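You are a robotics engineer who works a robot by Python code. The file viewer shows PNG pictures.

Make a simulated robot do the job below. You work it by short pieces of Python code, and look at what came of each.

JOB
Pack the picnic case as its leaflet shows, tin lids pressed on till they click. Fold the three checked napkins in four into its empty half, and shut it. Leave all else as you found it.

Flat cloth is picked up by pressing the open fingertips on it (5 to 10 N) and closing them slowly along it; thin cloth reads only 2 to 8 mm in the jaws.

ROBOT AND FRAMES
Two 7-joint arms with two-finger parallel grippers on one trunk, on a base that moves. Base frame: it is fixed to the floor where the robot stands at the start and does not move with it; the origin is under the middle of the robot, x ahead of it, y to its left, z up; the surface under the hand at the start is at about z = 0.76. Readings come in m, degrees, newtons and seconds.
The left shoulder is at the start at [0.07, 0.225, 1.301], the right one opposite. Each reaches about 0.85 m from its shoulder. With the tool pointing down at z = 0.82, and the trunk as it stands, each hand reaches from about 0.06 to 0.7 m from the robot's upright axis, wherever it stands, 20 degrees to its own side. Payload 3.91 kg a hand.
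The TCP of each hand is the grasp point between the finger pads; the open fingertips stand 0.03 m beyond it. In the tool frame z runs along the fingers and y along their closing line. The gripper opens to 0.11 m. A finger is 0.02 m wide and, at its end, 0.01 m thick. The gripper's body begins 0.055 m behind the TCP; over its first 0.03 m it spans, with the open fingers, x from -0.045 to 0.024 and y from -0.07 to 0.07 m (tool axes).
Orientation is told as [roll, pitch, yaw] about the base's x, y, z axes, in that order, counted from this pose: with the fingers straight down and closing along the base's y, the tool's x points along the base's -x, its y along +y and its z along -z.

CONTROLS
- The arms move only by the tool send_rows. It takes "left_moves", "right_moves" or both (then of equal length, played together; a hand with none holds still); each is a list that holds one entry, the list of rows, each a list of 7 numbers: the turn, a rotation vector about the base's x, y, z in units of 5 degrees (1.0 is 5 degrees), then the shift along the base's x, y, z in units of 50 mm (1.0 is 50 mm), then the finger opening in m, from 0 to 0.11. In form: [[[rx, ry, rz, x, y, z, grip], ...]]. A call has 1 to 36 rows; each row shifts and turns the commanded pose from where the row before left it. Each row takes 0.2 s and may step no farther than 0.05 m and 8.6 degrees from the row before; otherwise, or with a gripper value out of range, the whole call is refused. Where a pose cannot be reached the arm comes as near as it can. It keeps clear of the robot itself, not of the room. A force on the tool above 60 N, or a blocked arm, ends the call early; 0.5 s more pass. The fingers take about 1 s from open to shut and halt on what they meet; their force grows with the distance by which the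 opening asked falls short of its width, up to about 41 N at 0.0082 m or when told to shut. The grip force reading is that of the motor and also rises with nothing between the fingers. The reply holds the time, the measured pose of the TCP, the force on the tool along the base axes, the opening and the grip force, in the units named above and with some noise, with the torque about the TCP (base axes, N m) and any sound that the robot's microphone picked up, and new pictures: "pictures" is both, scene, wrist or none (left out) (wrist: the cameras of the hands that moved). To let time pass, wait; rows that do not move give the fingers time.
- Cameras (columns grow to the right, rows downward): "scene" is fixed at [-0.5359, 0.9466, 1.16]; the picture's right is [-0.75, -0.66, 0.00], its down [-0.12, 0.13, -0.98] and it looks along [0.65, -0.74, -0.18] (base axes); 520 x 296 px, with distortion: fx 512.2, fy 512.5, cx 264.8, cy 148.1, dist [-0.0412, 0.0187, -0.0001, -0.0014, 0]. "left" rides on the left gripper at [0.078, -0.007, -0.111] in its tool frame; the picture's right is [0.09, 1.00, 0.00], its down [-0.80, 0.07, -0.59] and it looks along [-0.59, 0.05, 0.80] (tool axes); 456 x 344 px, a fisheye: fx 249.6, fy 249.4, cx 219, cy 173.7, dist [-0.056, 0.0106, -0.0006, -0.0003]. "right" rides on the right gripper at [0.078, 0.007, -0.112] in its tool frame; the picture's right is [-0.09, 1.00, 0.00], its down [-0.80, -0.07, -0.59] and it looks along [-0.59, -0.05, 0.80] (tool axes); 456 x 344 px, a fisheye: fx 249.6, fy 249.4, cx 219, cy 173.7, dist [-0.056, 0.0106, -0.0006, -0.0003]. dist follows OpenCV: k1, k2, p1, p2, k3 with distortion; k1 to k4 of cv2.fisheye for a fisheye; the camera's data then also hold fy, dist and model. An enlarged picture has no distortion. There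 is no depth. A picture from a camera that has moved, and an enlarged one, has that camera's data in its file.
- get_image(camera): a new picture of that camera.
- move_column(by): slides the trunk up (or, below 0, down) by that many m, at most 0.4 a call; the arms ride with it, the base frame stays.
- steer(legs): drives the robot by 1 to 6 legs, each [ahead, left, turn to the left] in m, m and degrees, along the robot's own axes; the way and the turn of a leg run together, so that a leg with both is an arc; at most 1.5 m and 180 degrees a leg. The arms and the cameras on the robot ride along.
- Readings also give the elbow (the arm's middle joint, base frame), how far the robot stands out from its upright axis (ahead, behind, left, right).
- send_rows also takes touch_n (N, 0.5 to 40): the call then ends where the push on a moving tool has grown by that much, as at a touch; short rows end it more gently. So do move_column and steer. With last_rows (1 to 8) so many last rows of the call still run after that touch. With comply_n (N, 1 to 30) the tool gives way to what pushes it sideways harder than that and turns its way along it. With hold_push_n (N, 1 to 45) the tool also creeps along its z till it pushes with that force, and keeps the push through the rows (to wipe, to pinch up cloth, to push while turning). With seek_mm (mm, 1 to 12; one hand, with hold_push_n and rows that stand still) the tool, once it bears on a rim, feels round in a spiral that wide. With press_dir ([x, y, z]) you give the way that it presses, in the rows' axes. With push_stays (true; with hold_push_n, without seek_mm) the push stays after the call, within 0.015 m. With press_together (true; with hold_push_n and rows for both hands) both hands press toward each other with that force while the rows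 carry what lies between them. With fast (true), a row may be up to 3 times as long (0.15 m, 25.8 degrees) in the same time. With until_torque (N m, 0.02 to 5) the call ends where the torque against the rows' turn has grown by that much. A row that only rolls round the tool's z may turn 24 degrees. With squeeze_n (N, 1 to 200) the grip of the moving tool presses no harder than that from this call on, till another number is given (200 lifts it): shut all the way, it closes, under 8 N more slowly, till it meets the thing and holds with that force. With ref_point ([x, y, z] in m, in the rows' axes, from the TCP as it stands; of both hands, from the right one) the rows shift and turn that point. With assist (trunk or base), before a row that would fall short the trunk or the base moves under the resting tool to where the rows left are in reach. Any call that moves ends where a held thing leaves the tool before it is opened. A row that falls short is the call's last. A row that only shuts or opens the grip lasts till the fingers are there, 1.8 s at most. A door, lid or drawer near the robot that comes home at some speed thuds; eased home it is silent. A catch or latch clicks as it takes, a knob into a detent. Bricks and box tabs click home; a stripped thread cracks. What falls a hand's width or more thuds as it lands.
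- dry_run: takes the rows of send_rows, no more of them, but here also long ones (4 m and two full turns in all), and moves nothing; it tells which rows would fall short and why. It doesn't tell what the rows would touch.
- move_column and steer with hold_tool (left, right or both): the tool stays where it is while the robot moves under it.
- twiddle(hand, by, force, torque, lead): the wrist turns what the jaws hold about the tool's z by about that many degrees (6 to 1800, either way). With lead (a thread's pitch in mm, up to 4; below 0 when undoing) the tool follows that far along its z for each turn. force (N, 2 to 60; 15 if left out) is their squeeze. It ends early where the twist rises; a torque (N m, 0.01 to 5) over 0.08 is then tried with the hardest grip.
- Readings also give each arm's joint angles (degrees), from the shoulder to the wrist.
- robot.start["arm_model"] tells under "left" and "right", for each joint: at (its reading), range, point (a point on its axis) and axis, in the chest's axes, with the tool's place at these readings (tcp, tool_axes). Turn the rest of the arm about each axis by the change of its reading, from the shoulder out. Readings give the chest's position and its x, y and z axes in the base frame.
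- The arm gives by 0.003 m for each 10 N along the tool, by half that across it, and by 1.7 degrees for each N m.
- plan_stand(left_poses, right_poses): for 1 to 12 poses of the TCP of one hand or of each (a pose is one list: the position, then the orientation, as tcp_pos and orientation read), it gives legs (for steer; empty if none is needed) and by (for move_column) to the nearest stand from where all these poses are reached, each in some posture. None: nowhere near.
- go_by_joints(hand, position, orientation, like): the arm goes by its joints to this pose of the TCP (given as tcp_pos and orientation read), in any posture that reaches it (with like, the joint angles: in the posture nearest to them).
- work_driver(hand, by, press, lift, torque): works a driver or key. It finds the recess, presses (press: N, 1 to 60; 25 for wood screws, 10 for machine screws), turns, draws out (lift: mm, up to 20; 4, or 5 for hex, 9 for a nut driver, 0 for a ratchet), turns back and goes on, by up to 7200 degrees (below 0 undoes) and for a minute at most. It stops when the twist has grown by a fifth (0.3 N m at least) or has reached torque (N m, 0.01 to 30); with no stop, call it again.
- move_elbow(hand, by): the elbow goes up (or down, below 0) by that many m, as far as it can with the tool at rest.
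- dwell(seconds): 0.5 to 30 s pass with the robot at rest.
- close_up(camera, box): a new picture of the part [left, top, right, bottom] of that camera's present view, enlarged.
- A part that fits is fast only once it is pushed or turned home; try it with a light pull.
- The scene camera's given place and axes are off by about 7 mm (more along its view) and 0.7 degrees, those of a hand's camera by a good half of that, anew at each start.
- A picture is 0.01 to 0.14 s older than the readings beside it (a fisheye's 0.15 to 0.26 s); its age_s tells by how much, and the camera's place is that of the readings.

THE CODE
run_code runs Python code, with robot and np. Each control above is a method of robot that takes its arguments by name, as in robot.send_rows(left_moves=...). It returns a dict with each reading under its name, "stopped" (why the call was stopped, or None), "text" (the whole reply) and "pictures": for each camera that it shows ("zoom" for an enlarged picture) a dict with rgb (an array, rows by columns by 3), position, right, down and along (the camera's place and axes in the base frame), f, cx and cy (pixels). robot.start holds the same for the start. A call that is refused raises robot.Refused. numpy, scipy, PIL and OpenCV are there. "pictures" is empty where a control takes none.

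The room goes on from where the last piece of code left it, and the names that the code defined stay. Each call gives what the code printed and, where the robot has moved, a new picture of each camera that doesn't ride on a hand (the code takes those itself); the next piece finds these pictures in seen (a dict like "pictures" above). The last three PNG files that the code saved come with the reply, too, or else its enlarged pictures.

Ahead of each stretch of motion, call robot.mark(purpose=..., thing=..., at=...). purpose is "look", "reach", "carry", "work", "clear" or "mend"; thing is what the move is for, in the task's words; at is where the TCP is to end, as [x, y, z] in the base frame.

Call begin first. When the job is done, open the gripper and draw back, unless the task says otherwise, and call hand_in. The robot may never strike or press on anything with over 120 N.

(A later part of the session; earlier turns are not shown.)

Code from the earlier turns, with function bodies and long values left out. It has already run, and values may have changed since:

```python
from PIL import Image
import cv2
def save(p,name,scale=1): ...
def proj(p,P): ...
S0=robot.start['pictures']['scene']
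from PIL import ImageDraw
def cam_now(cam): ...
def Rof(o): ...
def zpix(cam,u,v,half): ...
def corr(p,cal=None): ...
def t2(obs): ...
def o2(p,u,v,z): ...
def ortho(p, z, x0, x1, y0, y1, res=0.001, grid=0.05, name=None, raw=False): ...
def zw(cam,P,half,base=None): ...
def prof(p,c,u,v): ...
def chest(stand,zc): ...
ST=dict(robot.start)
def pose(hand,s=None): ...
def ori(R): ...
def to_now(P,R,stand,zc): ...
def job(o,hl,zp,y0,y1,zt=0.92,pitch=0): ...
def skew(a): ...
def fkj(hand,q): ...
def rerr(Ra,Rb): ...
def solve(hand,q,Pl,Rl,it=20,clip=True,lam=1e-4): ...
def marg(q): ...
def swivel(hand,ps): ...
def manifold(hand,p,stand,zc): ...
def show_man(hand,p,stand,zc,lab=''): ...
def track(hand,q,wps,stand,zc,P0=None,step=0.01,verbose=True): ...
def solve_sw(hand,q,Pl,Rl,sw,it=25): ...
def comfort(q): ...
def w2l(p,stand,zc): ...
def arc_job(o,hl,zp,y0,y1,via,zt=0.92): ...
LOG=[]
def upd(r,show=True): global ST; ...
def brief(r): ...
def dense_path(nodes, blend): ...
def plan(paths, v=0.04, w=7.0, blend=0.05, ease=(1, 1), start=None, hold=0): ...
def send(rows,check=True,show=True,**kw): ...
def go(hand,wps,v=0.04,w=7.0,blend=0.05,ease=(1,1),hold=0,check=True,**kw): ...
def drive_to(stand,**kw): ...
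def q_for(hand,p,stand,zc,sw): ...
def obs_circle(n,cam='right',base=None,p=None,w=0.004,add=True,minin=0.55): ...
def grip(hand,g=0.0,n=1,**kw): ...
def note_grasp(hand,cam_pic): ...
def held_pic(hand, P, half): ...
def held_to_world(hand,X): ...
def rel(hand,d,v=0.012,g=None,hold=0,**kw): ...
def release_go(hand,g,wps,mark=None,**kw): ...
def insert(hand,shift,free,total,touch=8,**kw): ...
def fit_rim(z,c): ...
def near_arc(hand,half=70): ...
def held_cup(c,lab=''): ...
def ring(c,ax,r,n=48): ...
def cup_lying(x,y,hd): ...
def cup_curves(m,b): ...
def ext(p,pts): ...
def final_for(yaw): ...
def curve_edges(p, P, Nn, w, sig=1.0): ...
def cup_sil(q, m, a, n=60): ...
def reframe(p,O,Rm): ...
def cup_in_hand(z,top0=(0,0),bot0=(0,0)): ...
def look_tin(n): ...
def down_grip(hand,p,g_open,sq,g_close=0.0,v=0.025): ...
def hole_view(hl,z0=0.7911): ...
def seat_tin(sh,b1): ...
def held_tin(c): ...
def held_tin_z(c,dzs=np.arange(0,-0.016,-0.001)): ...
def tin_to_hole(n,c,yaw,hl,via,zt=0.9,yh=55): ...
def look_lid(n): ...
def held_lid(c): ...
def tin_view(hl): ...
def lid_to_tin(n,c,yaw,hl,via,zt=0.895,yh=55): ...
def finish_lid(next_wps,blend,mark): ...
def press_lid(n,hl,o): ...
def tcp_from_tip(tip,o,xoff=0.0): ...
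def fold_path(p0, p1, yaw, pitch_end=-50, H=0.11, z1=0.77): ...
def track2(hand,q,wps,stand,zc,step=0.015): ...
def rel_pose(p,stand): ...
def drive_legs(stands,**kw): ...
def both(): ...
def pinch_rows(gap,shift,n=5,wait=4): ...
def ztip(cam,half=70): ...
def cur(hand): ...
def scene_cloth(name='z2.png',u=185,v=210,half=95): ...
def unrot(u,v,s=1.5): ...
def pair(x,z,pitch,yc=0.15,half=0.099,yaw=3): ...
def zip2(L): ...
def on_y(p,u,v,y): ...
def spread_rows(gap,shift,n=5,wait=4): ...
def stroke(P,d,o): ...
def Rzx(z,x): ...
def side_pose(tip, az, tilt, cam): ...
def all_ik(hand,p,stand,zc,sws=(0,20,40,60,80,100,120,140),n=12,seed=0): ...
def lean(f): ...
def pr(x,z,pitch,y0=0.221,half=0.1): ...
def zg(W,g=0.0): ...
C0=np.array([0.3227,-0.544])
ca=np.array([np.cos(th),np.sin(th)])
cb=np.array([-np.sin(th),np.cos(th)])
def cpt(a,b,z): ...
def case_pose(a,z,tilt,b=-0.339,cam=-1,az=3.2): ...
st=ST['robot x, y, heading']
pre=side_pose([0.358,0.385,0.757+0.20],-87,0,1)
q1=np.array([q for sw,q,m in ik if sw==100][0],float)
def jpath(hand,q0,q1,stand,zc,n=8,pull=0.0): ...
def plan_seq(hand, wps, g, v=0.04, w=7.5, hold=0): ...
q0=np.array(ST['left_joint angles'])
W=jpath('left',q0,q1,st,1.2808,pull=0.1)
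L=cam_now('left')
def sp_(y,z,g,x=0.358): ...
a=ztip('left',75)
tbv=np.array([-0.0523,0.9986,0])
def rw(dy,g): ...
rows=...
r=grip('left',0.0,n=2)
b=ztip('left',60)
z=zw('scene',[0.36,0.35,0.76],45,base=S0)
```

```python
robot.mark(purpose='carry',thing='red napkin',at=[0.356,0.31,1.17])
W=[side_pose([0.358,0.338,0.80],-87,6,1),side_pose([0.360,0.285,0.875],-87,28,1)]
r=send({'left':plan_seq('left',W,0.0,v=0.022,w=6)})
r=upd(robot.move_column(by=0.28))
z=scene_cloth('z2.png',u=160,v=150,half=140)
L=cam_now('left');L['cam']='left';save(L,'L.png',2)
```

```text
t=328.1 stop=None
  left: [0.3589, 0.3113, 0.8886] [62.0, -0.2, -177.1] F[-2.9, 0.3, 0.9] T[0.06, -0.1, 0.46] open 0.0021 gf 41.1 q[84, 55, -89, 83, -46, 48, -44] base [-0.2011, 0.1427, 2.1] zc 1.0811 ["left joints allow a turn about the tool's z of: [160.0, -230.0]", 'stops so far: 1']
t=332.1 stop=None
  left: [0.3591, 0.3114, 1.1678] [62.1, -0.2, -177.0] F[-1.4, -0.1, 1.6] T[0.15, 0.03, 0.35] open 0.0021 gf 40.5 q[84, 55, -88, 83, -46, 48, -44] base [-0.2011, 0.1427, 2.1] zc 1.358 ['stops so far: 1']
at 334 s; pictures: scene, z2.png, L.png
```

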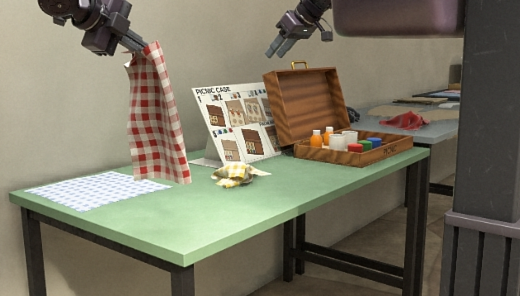

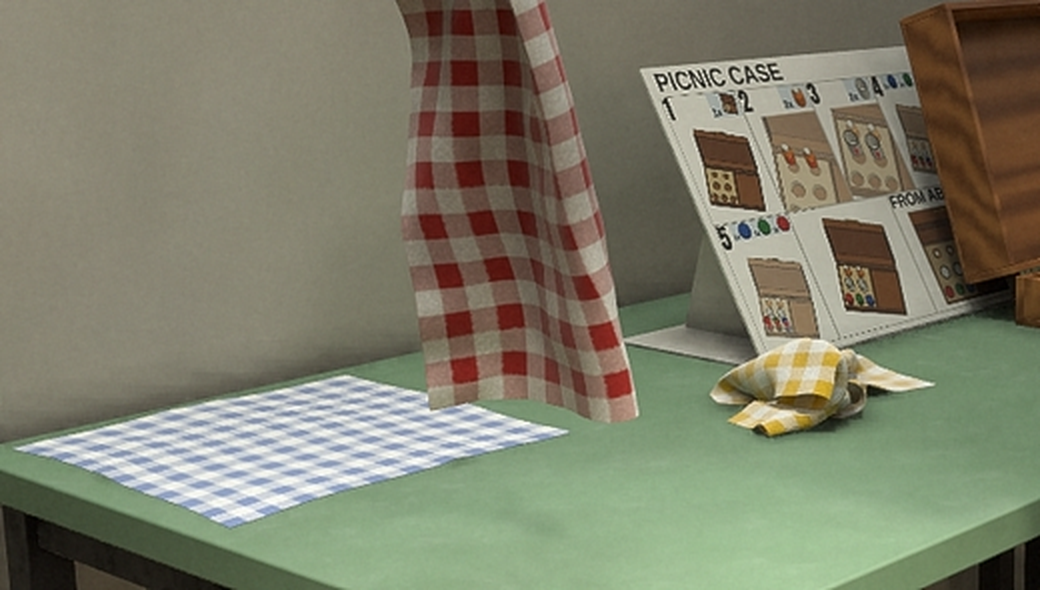

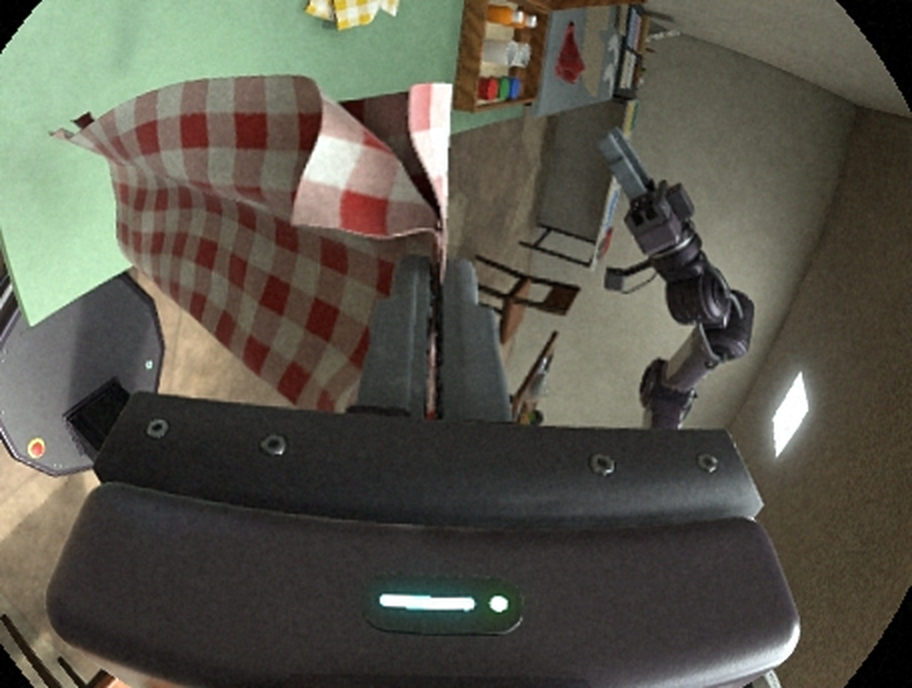

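```python
for uv in [(478,258),(475,285),(522,240),(535,226),(512,410),(525,422)]: print(uv,o2(L,*uv,0.0))
print([np.round(r['robot x, y, heading'],2).tolist() for r in LOG if 'robot x, y, heading' in r][::12])
zl=zpix('left',255,150,70);save(zl,'a.png',2)
z=scene_cloth('z2.png',u=150,v=75,half=90)
q0=np.array(ST['left_joint angles']);st=ST['robot x, y, heading']
for stand in [(-0.15,-1.0,3),(-0.12,-1.0,3),(-0.12,-1.08,3),(-0.1,-0.95,-5)]:
  for zc in (1.36,1.44):
   for t0,t1 in((45,45),(55,55),(65,60)):
    EL=[(0.03,zc-0.21,t0),(0.03,1.06,t0),(0.11,1.02,t0),(0.17,0.975,t1),(0.215,0.915,t1),(0.225,0.87,t1),(0.18,0.85,50),(0.12,0.815,42),(0.075,0.785,40)]
    W=[case_pose(*e,cam=1) for e in EL]
    c,Rc=chest(stand,zc);P,Rt,_,_=fkj('left',q0)
    q1_,me0,_,_,_=track2('left',q0,[W[0]],stand,zc)
    q2,me,mm,which,q2m=track2('left',q1_,W,stand,zc)
    print(stand,zc,t0,np.round(q1_).astype(int),me0,'->',np.round(q2).astype(int),me,mm,which,q2m)
```

```text
(478, 258) [-1.0512 -2.9389  0.    ]
(475, 285) [-1.3017 -2.9751  0.    ]
(522, 240) [-1.235  -4.1171  0.    ]
(535, 226) [-1.1875 -4.5292  0.    ]
(512, 410) [-4.6375 -5.7656  0.    ]
(525, 422) [-6.2041 -7.4717  0.    ]
[[0.0, -0.0, 0.1], [0.18, -0.12, 19.4], [0.1, -0.08, 15.2], [0.1, -0.08, 15.2], [0.1, -0.08, 15.2], [0.1, -0.08, 15.2], [-0.2, 0.14, 2.1], [-0.2, 0.14, 2.1], [-0.2, 0.14, 2.1], [-0.2, 0.14, 2.1]]
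(-0.15, -1.0, 3) 1.36 45 [100  33 -96 121 -83 -38  87] 0 -> [  64   14 -134   70   -1  -50   44] 0 3 (1, np.int64(5)) 9
(-0.15, -1.0, 3) 1.36 55 [101  33 -94 115 -83 -25  82] 0 -> [  63   15 -132   70    0  -50   41] 0 2 (1, np.int64(5)) 6
(-0.15, -1.0, 3) 1.36 65 [104  31 -95 108 -83 -12  76] 0 -> [  64   14 -134   70   -1  -50   43] 0 2 (1, np.int64(5)) 1
(-0.15, -1.0, 3) 1.44 45 [100  33 -96 121 -83 -38  87] 0 -> [  51    3 -139   44    2  -41   48] 1 3 (1, np.int64(5)) -9
(-0.15, -1.0, 3) 1.44 55 [101  33 -94 115 -83 -25  82] 0 -> [  47    7 -129   44    8  -40   34] 15 2 (1, np.int64(5)) -7
(-0.15, -1.0, 3) 1.44 65 [104  31 -95 108 -83 -12  76] 0 -> [  53    1 -146   44   -2  -41   57] 22 1 (5, np.int64(3)) -12
(-0.12, -1.0, 3) 1.36 45 [ 107   32 -103  127  -83  -36   96] 0 -> [  68   12 -141   76   -4  -55   53] 0 2 (1, np.int64(5)) 11
(-0.12, -1.0, 3) 1.36 55 [106  33 -98 122 -83 -23  89] 0 -> [  66   14 -138   76   -1  -55   47] 0 2 (1, np.int64(5)) 11
(-0.12, -1.0, 3) 1.36 65 [107  33 -97 115 -83 -11  82] 0 -> [  66   14 -138   76   -1  -55   47] 0 2 (1, np.int64(5)) 8
(-0.12, -1.0, 3) 1.44 45 [ 107   32 -103  127  -83  -36   96] 0 -> [  54    3 -146   52    0  -47   56] 0 1 (8, np.int64(3)) 0
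(-0.12, -1.0, 3) 1.44 55 [106  33 -98 122 -83 -23  89] 0 -> [  51    6 -139   52    5  -46   45] 0 2 (1, np.int64(5)) -1
(-0.12, -1.0, 3) 1.44 65 [107  33 -97 115 -83 -11  82] 0 -> [  51    7 -138   52    6  -46   43] 0 2 (1, np.int64(5)) -7
(-0.12, -1.08, 3) 1.36 45 [ 88  54 -84 132 -83 -41  74] 0 -> [  56   33 -125   79   18  -46   16] 0 3 (1, np.int64(5)) 28
(-0.12, -1.08, 3) 1.36 55 [ 98  52 -89 127 -83 -26  73] 0 -> [  59   31 -129   79   17  -47   21] 0 3 (1, np.int64(5)) 24
(-0.12, -1.08, 3) 1.36 65 [104  49 -94 119 -83 -12  70] 0 -> [  62   29 -134   79   15  -48   27] 0 2 (1, np.int64(5)) 20
(-0.12, -1.08, 3) 1.44 45 [ 88  54 -84 132 -83 -41  74] 0 -> [  45   21 -125   55   20  -38   21] 0 4 (1, np.int64(5)) 17
(-0.12, -1.08, 3) 1.44 55 [ 98  52 -89 127 -83 -26  73] 0 -> [  46   21 -127   55   19  -39   24] 0 3 (1, np.int64(5)) 13
(-0.12, -1.08, 3) 1.44 65 [104  49 -94 119 -83 -12  70] 0 -> [  48   20 -131   55   18  -40   28] 0 3 (1, np.int64(5)) 8
(-0.1, -0.95, -5) 1.36 45 [ 121   22 -114  133  -83  -27  119] 0 -> [  70    6 -146   80  -24  -60   82] 0 1 (8, np.int64(3)) 6
(-0.1, -0.95, -5) 1.36 55 [ 116   29 -107  129  -83  -18  107] 0 -> [  68   11 -142   80  -18  -62   71] 0 2 (1, np.int64(5)) 11
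(-0.1, -0.95, -5) 1.36 65 [ 114   32 -103  123  -83   -7   97] 0 -> [  67   12 -140   81  -15  -62   67] 0 2 (1, np.int64(5)) 12
(-0.1, -0.95, -5) 1.44 45 [ 121   22 -114  133  -83  -27  119] 0 -> [  55    3 -146   58   -9  -55   69] 0 1 (3, np.int64(3)) 3
(-0.1, -0.95, -5) 1.44 55 [ 116   29 -107  129  -83  -18  107] 0 -> [  55    3 -146   58  -10  -55   69] 0 1 (8, np.int64(3)) 3
(-0.1, -0.95, -5) 1.44 65 [ 114   32 -103  123  -83   -7   97] 0 -> [  54    5 -143   58   -6  -55   63] 0 2 (1, np.int64(5)) 5
at 334 s; pictures: a.png, z2.png
```

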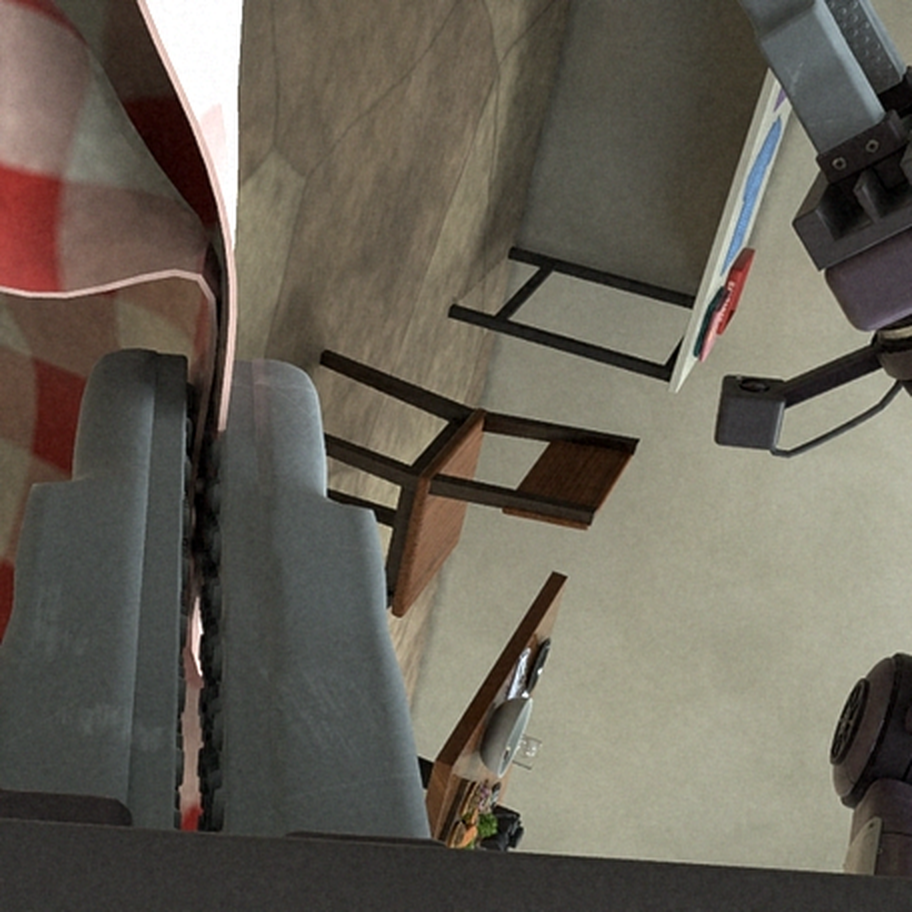

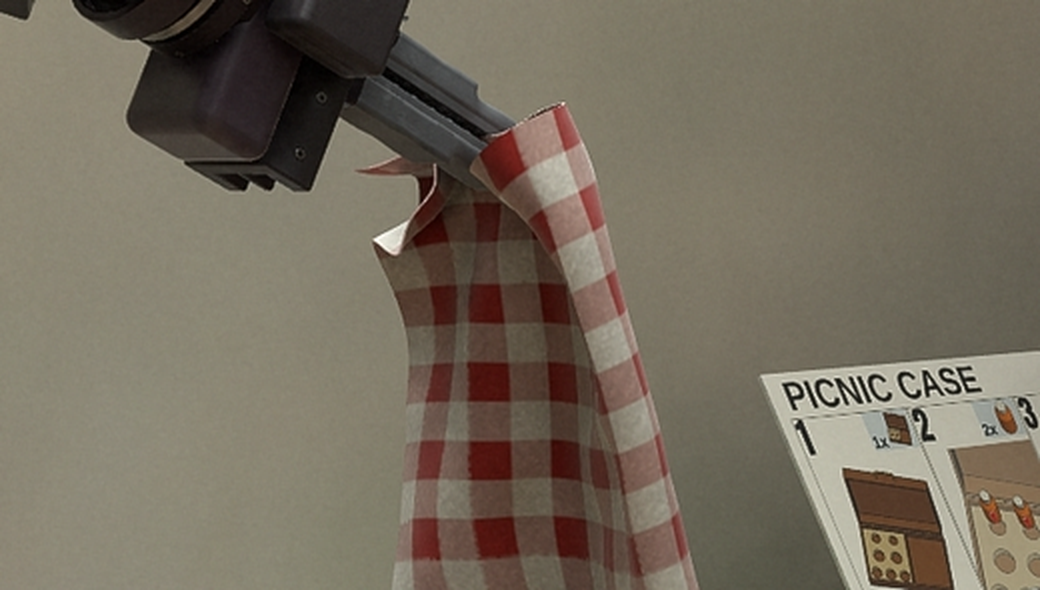

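```python
CS=(-0.12,-1.05,3.0)
p0=case_pose(0.04,1.155,72,cam=1)
Pn,Rn=to_now(p0[:3],Rof(p0[3:]),CS,ST['chest position'][2]);print(Pn)
W=[side_pose([0.335,0.30,1.154],-45,52,1),list(Pn)+list(ori(Rn))]
rows=plan_seq('left',W,0.0,v=0.03,w=7,hold=1)
print(len(rows),robot.dry_run(left_moves=[rows])['text'],track2('left',q0,W,st,1.358))
robot.mark(purpose='carry',thing='red napkin',at=[float(v) for v in p0[:3]])
r=send({'left':rows})
z=scene_cloth('z2.png',u=160,v=110,half=170)
L=cam_now('left');L['cam']='left';save(L,'L.png',2)
```

```text
[0.2938 0.3042 1.1835]
18 every row is in reach (array([108.9233,  39.4813, -98.0558, 109.8434, -82.9756,  -1.701 ,
        70.3605]), 0, 1, (1, np.int64(5)), 39)
t=338.0 stop=None
  left: [0.2934, 0.3048, 1.1839] [17.7, 0.2, -87.9] F[1.0, -1.6, -0.8] T[0.37, -0.1, -0.09] open 0.0021 gf 41.0 q[111, 41, -101, 112, -81, -1, 71] base [-0.2011, 0.1427, 2.1] zc 1.3607 ["left joints allow a turn about the tool's z of: [250.0, -100.0]", 'stops so far: 1']
at 339 s; pictures: scene, z2.png, L.png
```

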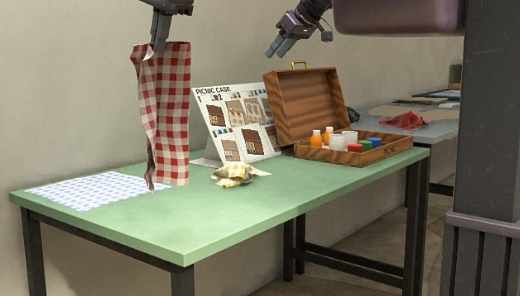

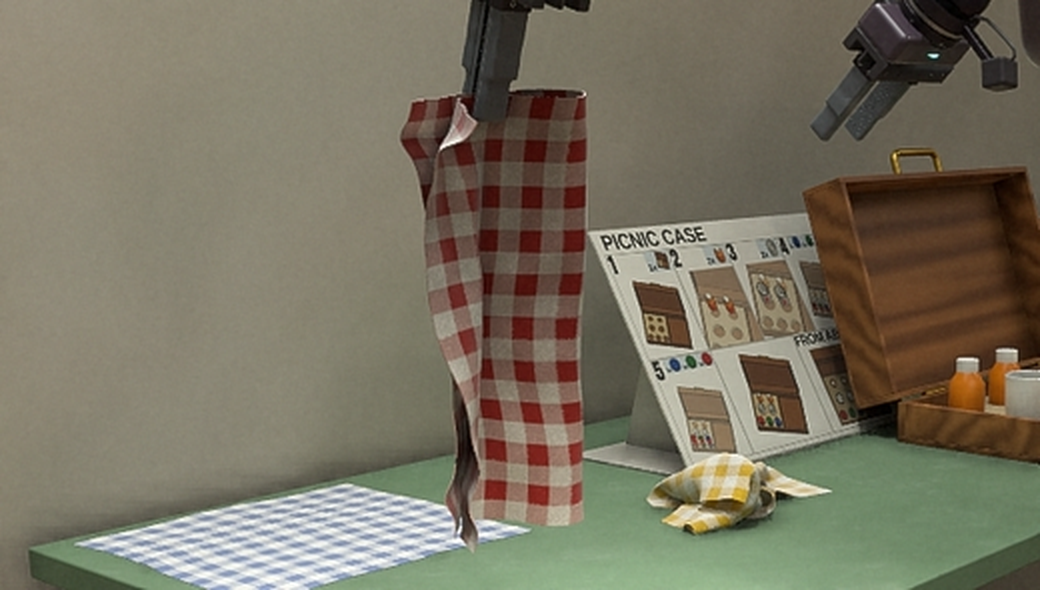

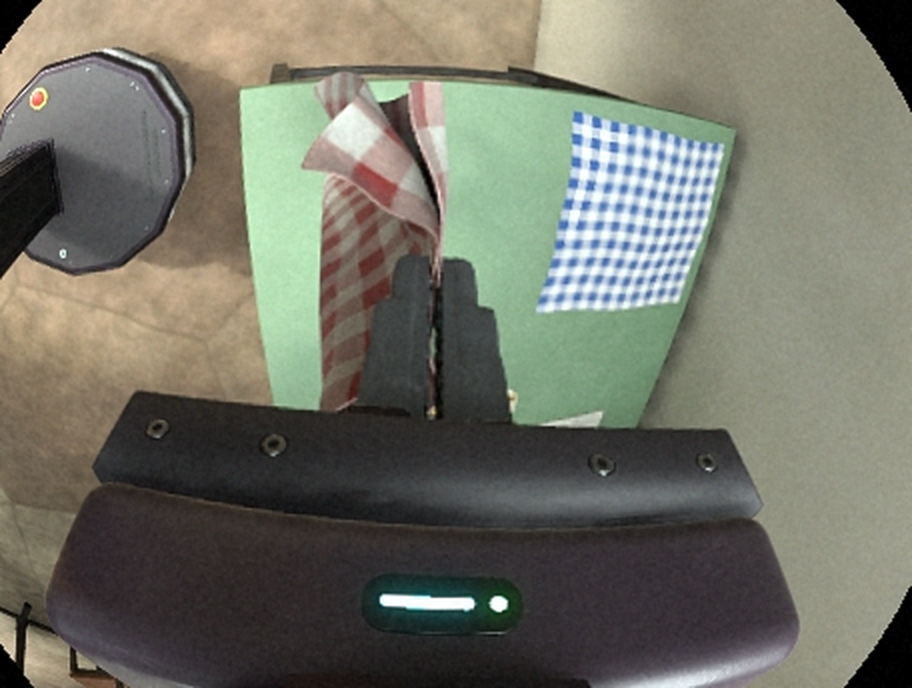

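```python
r=drive_to(CS)
L,R=both();save(L,'L.png',2);save(R,'R.png',2)
z=zw('scene',[0.42,-0.88,0.92],60,base=S0);save(z,'z.png',2)
```

```text
t=345.6 stop=None
  left: [0.372, -0.8428, 1.1839] [17.7, 0.1, -86.6] F[-0.4, 0.6, -0.8] T[-0.07, -0.1, -0.02] open 0.0021 gf 41.3 q[111, 41, -101, 112, -82, -1, 71] base [-0.1182, -1.0148, 3.1] zc 1.3607 ['stops so far: 1']
at 346 s; pictures: scene, L.png, R.png, z.png
```

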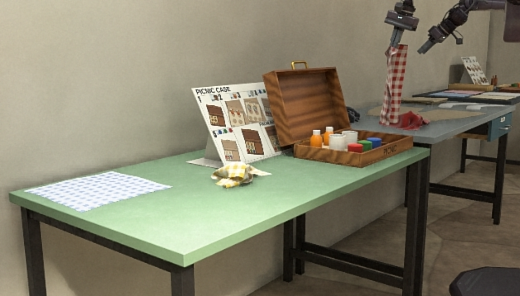

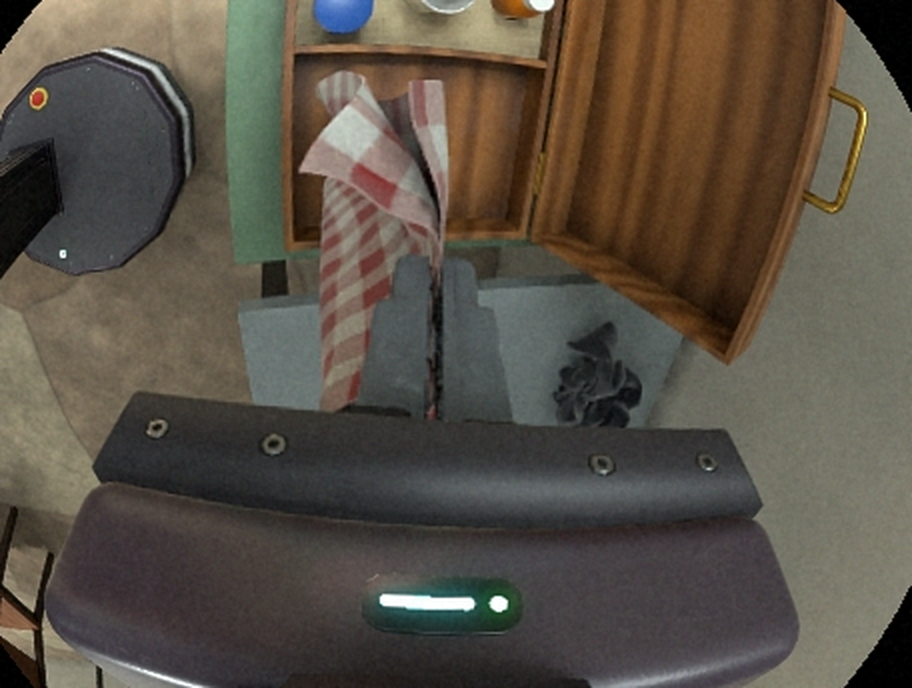

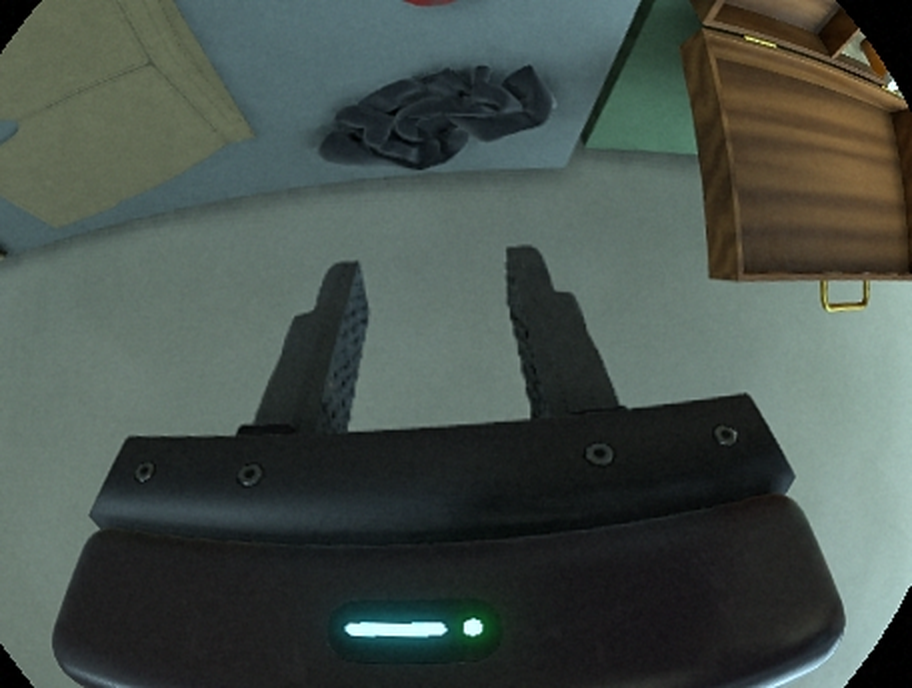

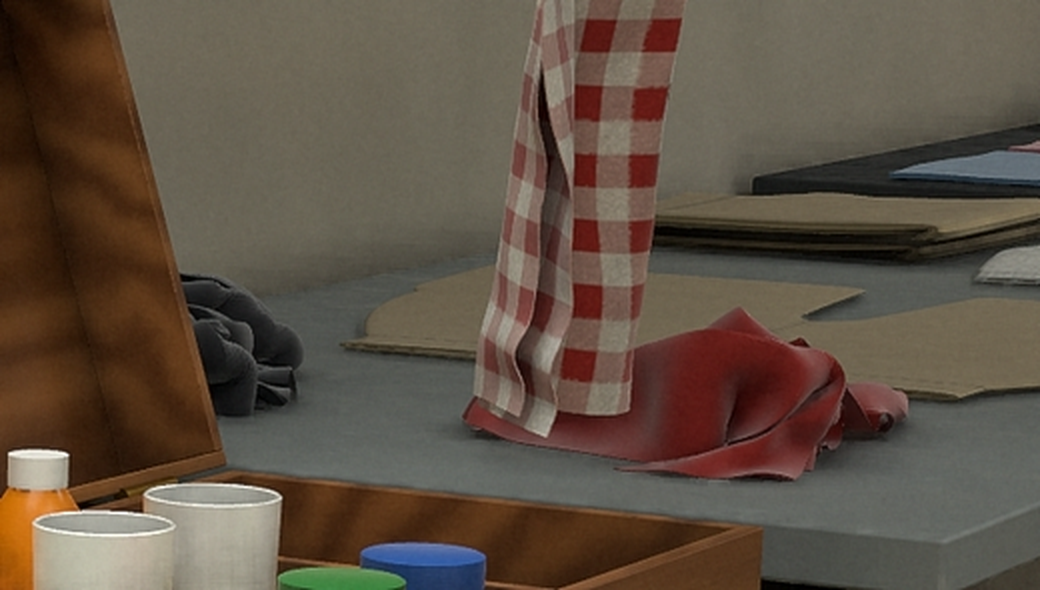

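```python
zl=zw('left',[0.42,-0.87,0.80],95,base=L)
im=ortho(zl,0.81,0.28,0.66,-1.03,-0.70,res=0.0005,grid=0.05)
d=ImageDraw.Draw(im)
def opx(P,x1=0.66,y1=-0.70,res=0.0005): return ((y1-P[1])/res,(x1-P[0])/res)
d.line([opx(cpt(a,b,0)) for a,b in[(0.008,-0.239),(0.27,-0.239),(0.27,-0.439),(0.008,-0.439),(0.008,-0.239)]],fill=(0,255,255))
im.save('o.png');save(zl,'a.png',2)
```

```text
at 346 s; pictures: o.png, a.png
```

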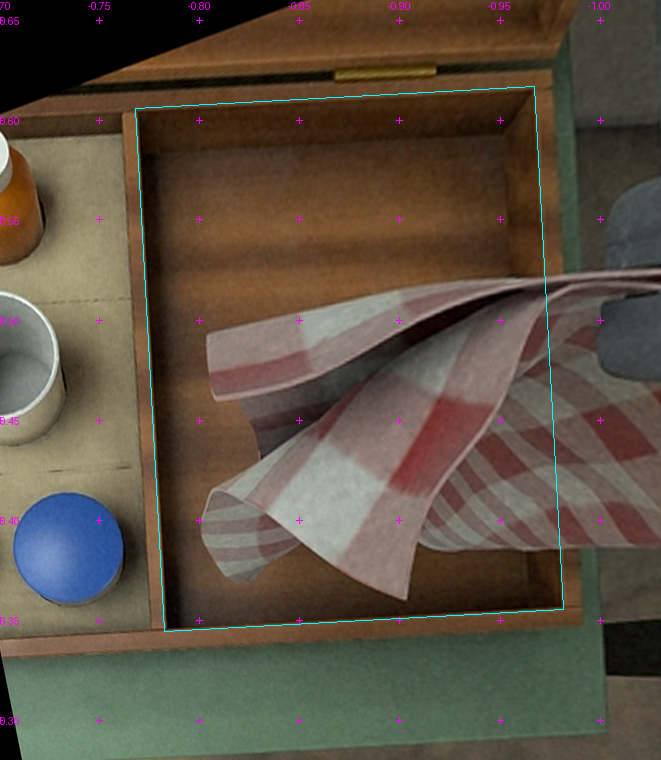

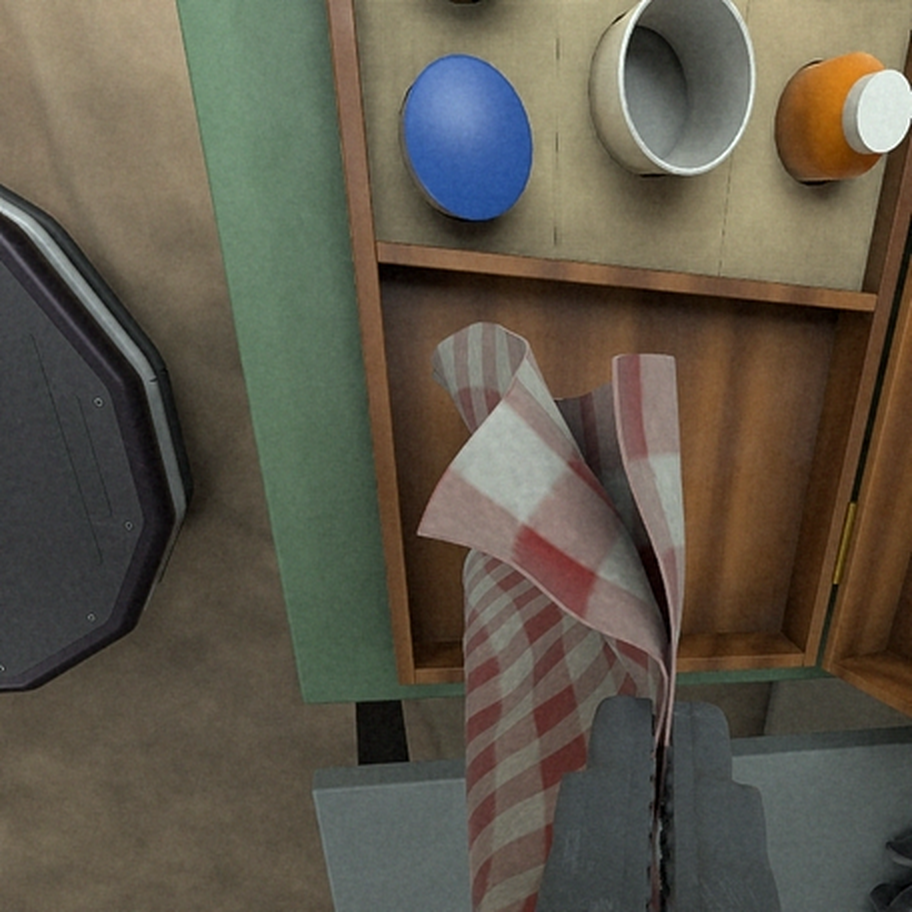

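```python
def to_case(P): d=np.array(P[:2])-C0;return np.round([d@ca,d@cb,P[2]],3)
for a_,b_ in[((437,372),(545,437)),((468,560),(628,412))]:
    P,e=t2([(zl,*a_),(z,*b_)]);print(to_case(P),e)
P,R_=pose('left');print('tip',to_case(P+R_[:,2]*0.03))
overlay_pts=[cpt(a,b,0.865) for a in(0.03,0.06,0.09) for b in(-0.24,-0.30,-0.36)]
print(np.round(proj(corr(z),np.array(overlay_pts))*2))
```

```text
[ 0.03  -0.274  0.871] [0.0024 0.0024]
[ 0.034 -0.356  0.873] [0.0037 0.0037]
tip [ 0.042 -0.301  1.155]
[[517. 460.]
 [575. 444.]
 [630. 428.]
 [454. 454.]
 [512. 438.]
 [568. 422.]
 [391. 448.]
 [451. 432.]
 [508. 417.]]
at 346 s; pictures: none, as the robot has not moved
```

```python
robot.mark(purpose='work',thing='red napkin',at=[float(v) for v in case_pose(0.17,0.94,65,b=-0.333,cam=1)[:3]])
W=[case_pose(0.048,1.10,72,b=-0.325,cam=1),case_pose(0.05,1.06,72,b=-0.328,cam=1),case_pose(0.09,1.035,72,b=-0.33,cam=1),case_pose(0.125,0.995,70,b=-0.332,cam=1),case_pose(0.172,0.94,66,b=-0.333,cam=1)]
r=go('left',W,v=0.018,blend=0.025,hold=2)
L=cam_now('left');L['cam']='left';save(L,'L.png',2)
z=zw('scene',[0.45,-0.88,0.88],55,base=S0);save(z,'z.png',2)
```

```text
t=350.3 stop=None
  left: [0.5004, -0.868, 0.9669] [24.0, -0.1, -87.0] F[-0.4, -1.6, 0.5] T[0.04, -0.13, 0.11] open 0.0021 gf 41.1 q[89, 20, -119, 75, -48, -13, 55] base [-0.1181, -1.0147, 3.1] zc 1.3608 ["left joints allow a turn about the tool's z of: [240.0, -280.0]", 'stops so far: 1']
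at 351 s; pictures: scene, L.png, z.png
```

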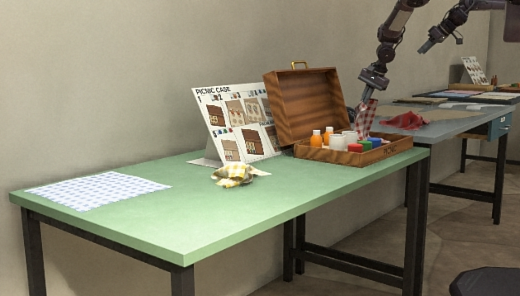

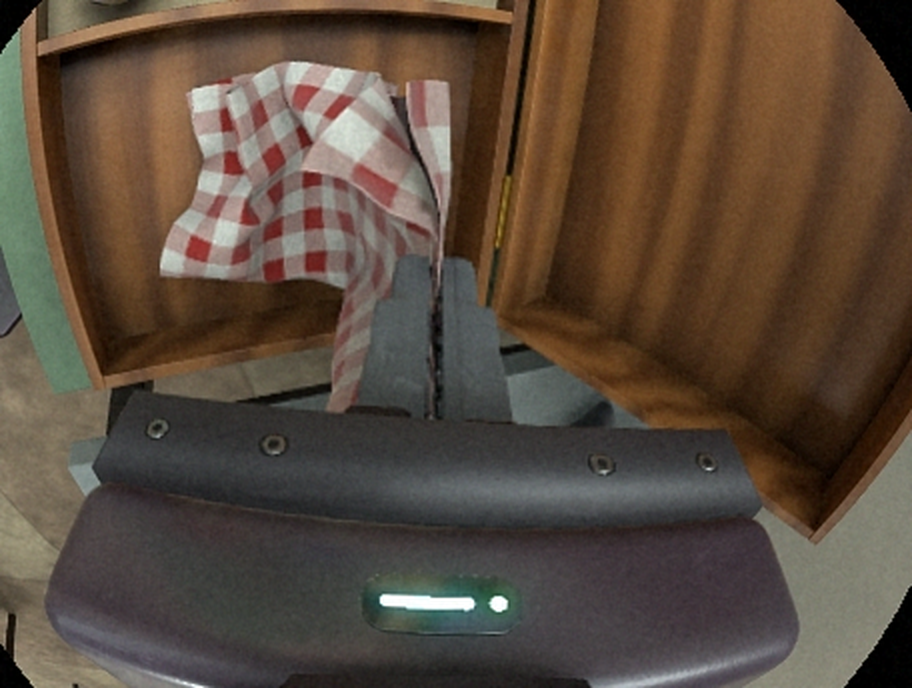

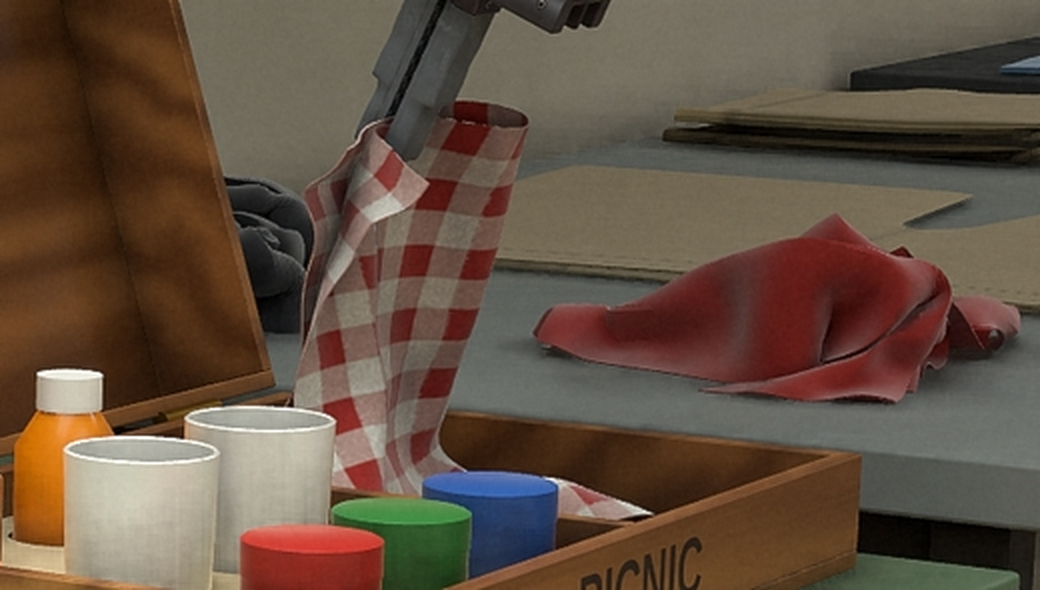

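```python
def case_ortho(p,z,name='o.png',res=0.0004,a0=-0.02,a1=0.29,b0=-0.46,b1=-0.22):
    q=corr(p);As=np.arange(a1,a0,-res);Bs=np.arange(b1,b0,-res);A_,B_=np.meshgrid(As,Bs,indexing='ij')
    XY=C0+A_.reshape(-1,1)*ca+B_.reshape(-1,1)*cb;P=np.c_[XY,np.full(len(XY),z)]
    uv=proj(q,P);uv[((P-q['position'])@q['along'])<0.01]=-100;uv=uv.reshape(A_.shape+(2,)).astype(np.float32)
    im=Image.fromarray(cv2.remap(p['rgb'],uv[...,0],uv[...,1],cv2.INTER_CUBIC));d=ImageDraw.Draw(im)
    for a in np.arange(0,0.281,0.02):
        r_=(a1-a)/res;d.text((0,r_-5),f'{a:.2f}',fill=(0,255,255))
        for b in np.arange(-0.44,-0.239,0.02):
            c_=(b1-b)/res;d.line([(c_-3,r_),(c_+3,r_)],fill=(0,255,255));d.line([(c_,r_-3),(c_,r_+3)],fill=(0,255,255))
    for b in np.arange(-0.44,-0.239,0.02): d.text(((b1-b)/res-14,0),f'{b:.2f}',fill=(0,255,255))
    if name: im.save(name)
    return im
zl=zw('left',cpt(0.13,-0.335,0.78),85,base=L);save(zl,'a.png',2)
case_ortho(zl,0.773);
```

```text
at 351 s; pictures: a.png, o.png
```

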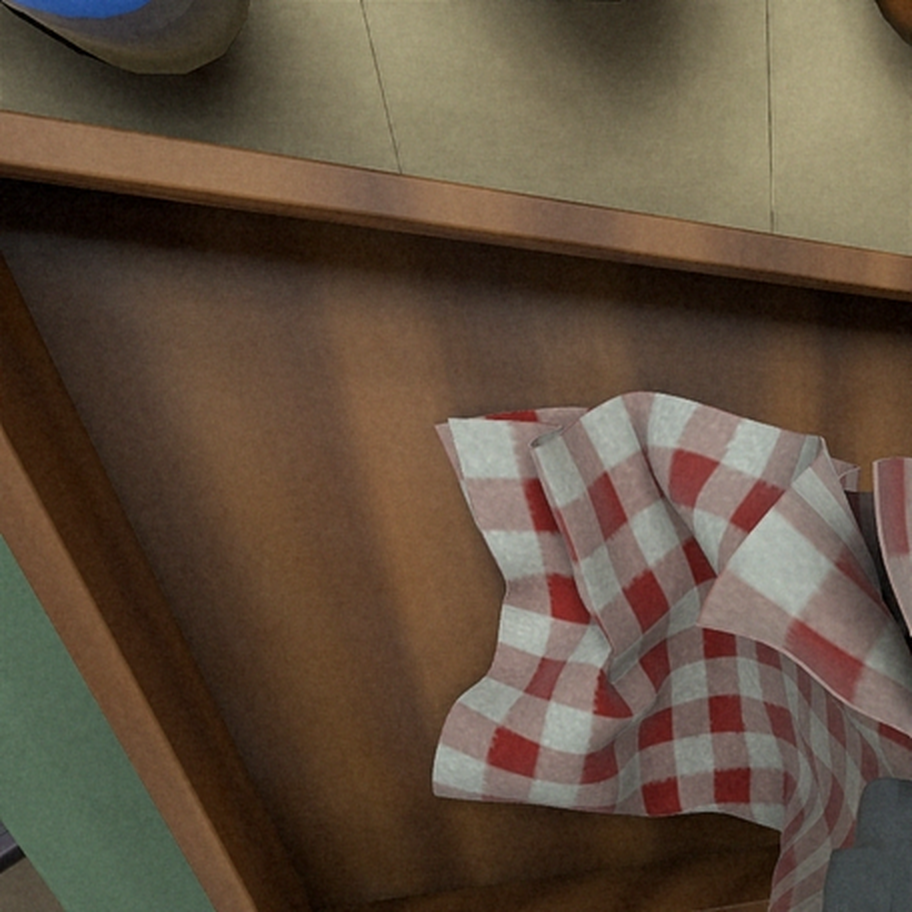

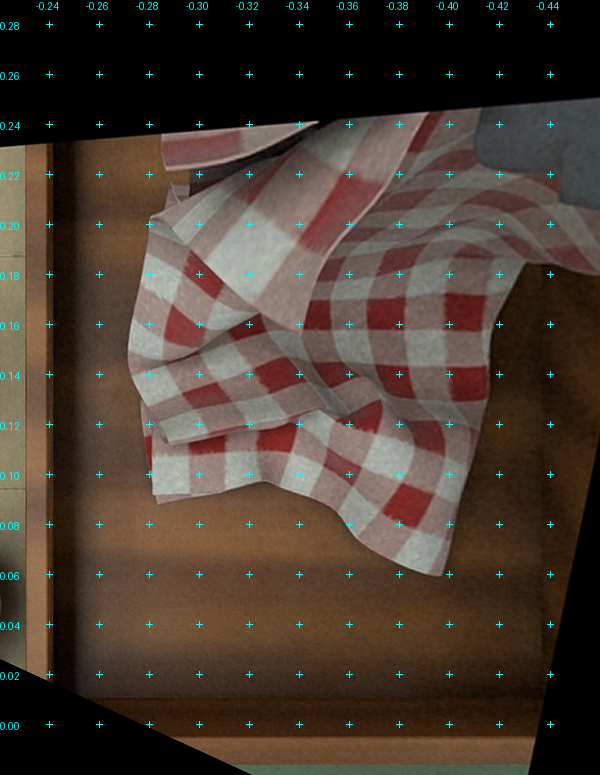

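```python
W=[case_pose(0.21,0.90,60,b=-0.34,cam=1,az=0),case_pose(0.205,0.875,54,b=-0.345,cam=1,az=-2),case_pose(0.16,0.862,47,b=-0.342,cam=1,az=-4),case_pose(0.115,0.84,42,b=-0.336,cam=1,az=-5)]
r=go('left',W,v=0.016,w=5,blend=0.02,hold=2)
L=cam_now('left');L['cam']='left';save(L,'L.png',2)
z=zw('scene',[0.45,-0.88,0.84],45,base=S0);save(z,'z.png',2)
case_ortho(L,0.775);
```

```text
t=353.9 stop=None
  left: [0.4342, -0.8715, 0.8605] [47.9, -0.1, -94.5] F[1.2, -1.8, 0.9] T[0.13, 0.14, 0.23] open 0.0021 gf 40.7 q[68, 30, -126, 85, 4, -44, 23] base [-0.1181, -1.0147, 3.1] zc 1.3614 ["left joints allow a turn about the tool's z of: [220.0, -270.0]", 'stops so far: 1']
at 354 s; pictures: scene, L.png, z.png, o.png
```

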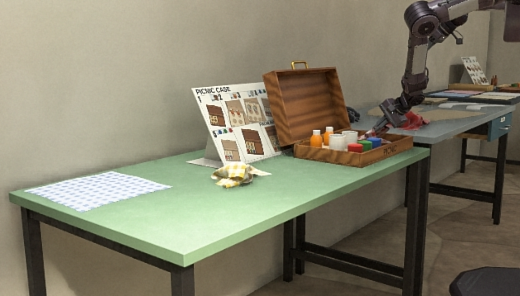

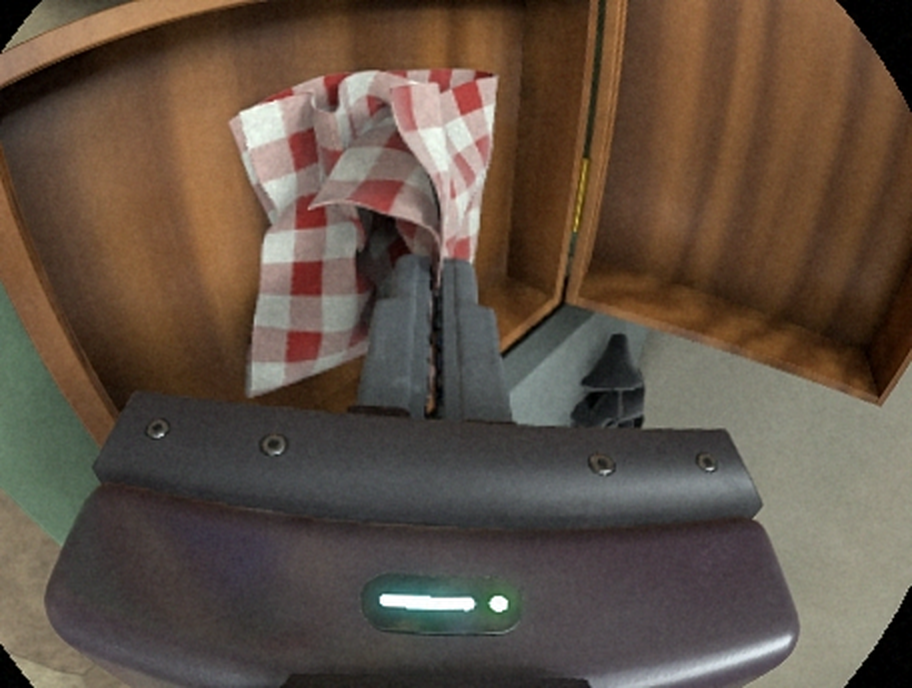

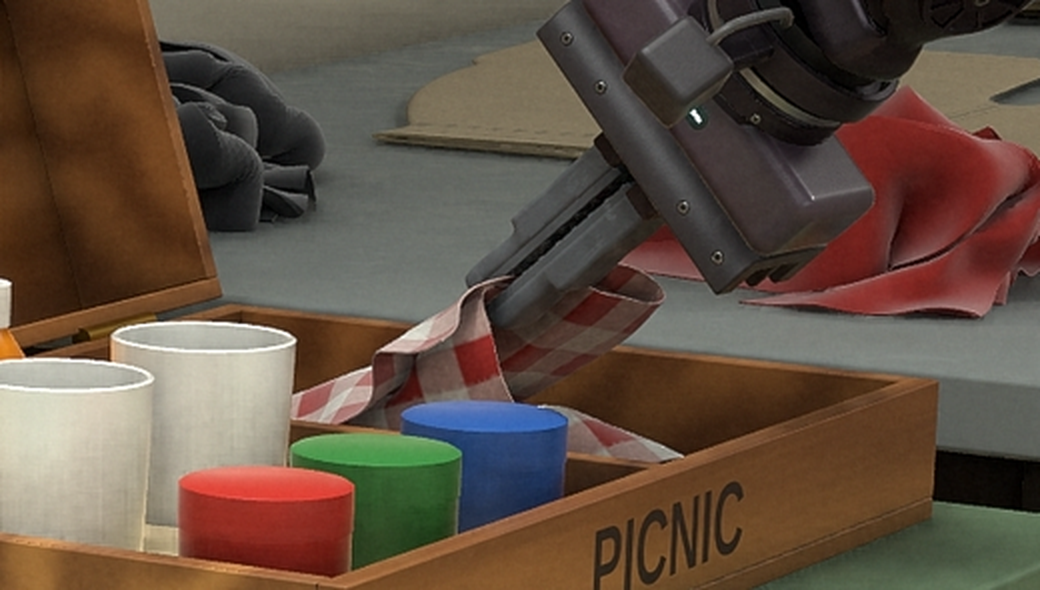

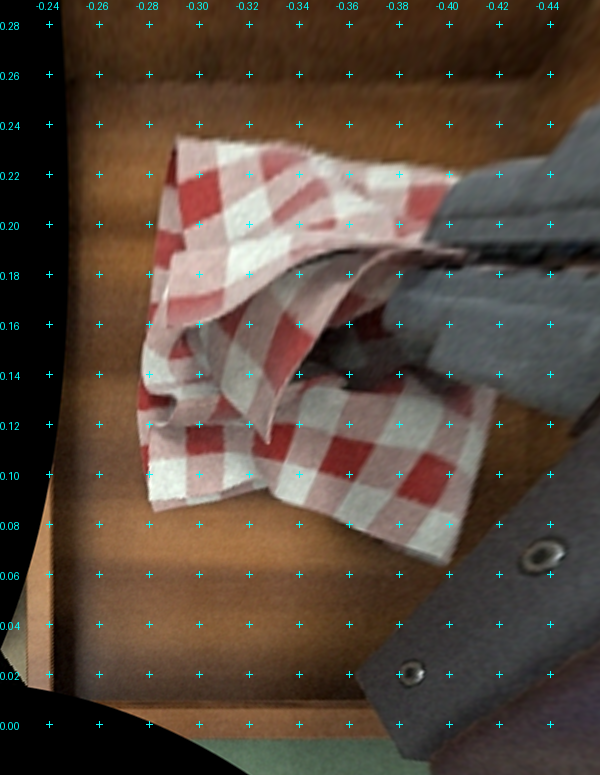

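```python
for a_,b_ in[((309,208),(512,408)),((391,88),(463,292)),((250,392),(683,457))]:
    P,e=t2([(L,*a_),(z,*b_)]);print(to_case(P),e)
zl=zw('left',cpt(0.13,-0.31,0.80),75,base=L);save(zl,'a.png',2)
```

```text
[ 0.094 -0.308  0.809] [0.0014 0.0014]
[ 0.092 -0.264  0.854] [0.0027 0.0027]
[ 0.065 -0.386  0.785] [0.0016 0.0016]
at 354 s; pictures: a.png
```

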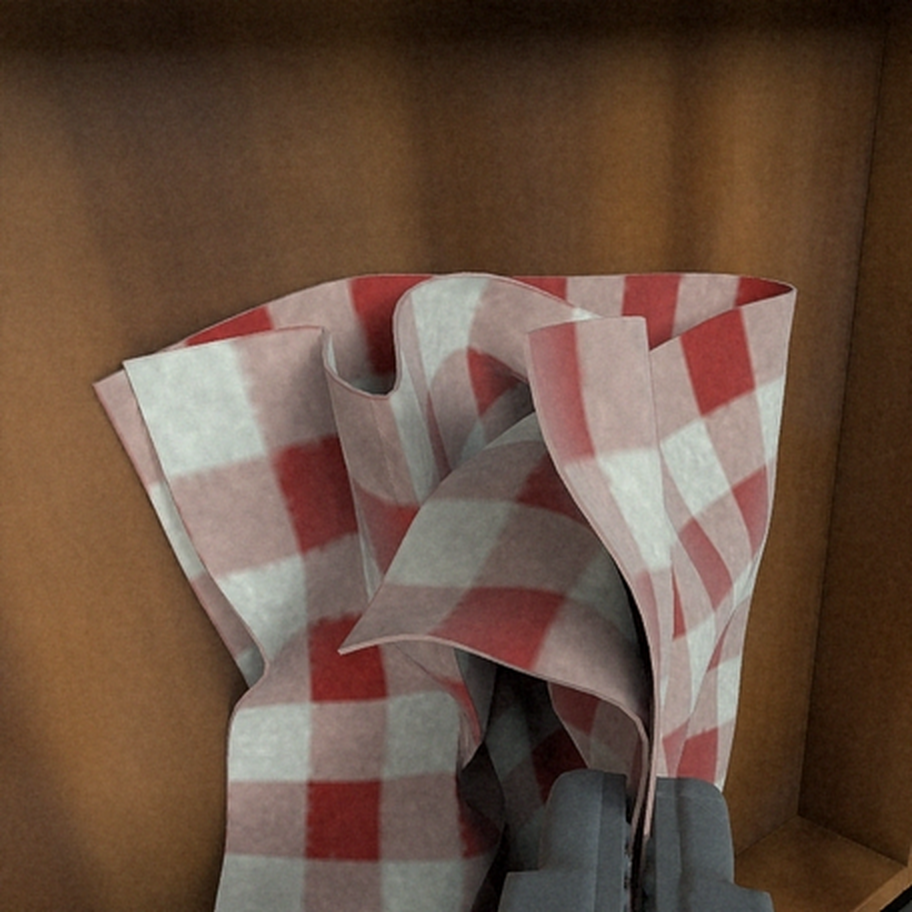

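```python
def rclamp(a,b,z,cam_up=True,dip=0):
    d=np.radians(dip);zt=np.r_[cb*np.cos(d),-np.sin(d)];R=Rzx(zt,[0,0,1 if cam_up else -1]);return list(np.array(cpt(a,b,z))-R[:,2]*0.03)+list(ori(R))
st=ST['robot x, y, heading'];zc=ST['chest position'][2]
qr=np.array(ST['right_joint angles']);ql=np.array(ST['left_joint angles'])
for up in(True,False):
    p=rclamp(0.07,-0.44,1.108,up);print(up,np.round(p,3),all_ik('right',p,st,zc,sws=(40,70,100,120),n=5), track2('right',qr,[p,rclamp(0.07,-0.35,1.108,up)],st,zc))
WL=[case_pose(0.125,0.93,60,b=-0.336,cam=1,az=0),case_pose(0.10,1.02,78,b=-0.333,cam=1),case_pose(0.07,1.10,89,b=-0.33,cam=1)]
print(track2('left',ql,WL,st,zc)); print(cur('right'),qr)
```

```text
True [ 0.419 -1.009  1.108 86.8   90.     0.   ] [(70, [44, 37, -56, 76, -42, 48, -147], 25), (100, [71, 41, -109, 79, 24, 52, -103], 37), (120, [83, 31, -139, 72, 60, 41, -78], 7)] (array([ 39.0742,   2.3002, -13.9611,  46.5933, -83.    ,  14.9426,
       171.    ]), 35, 1, (1, np.int64(5)), 2)
False [  0.419  -1.009   1.108  93.2   -90.      0.   ] [(40, [34, 19, -19, 64, -81, 25, 8], 2), (70, [44, 37, -56, 76, -42, 48, 33], 41), (100, [71, 41, -109, 79, 24, 52, 77], 37), (120, [83, 31, -139, 72, 60, 41, 102], 7)] (array([ 56.6729,  31.9171, -81.3227,  77.5464, -10.2341,  44.3647,
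        54.3127]), 0, 55, (1, np.int64(2)), 32)
(array([ 102.8235,   24.3582, -103.5733,   82.9387,  -82.984 ,   11.8641,
         58.1032]), 0, 1, (2, np.int64(5)), 24)
[0.4491, -1.2955, 1.1602, 0.4, -45.0, 6.2] [ 64.7  78.8 -63.6 119.2 -53.4 -27.4 115.1]
at 354 s; pictures: none, as the robot has not moved
```

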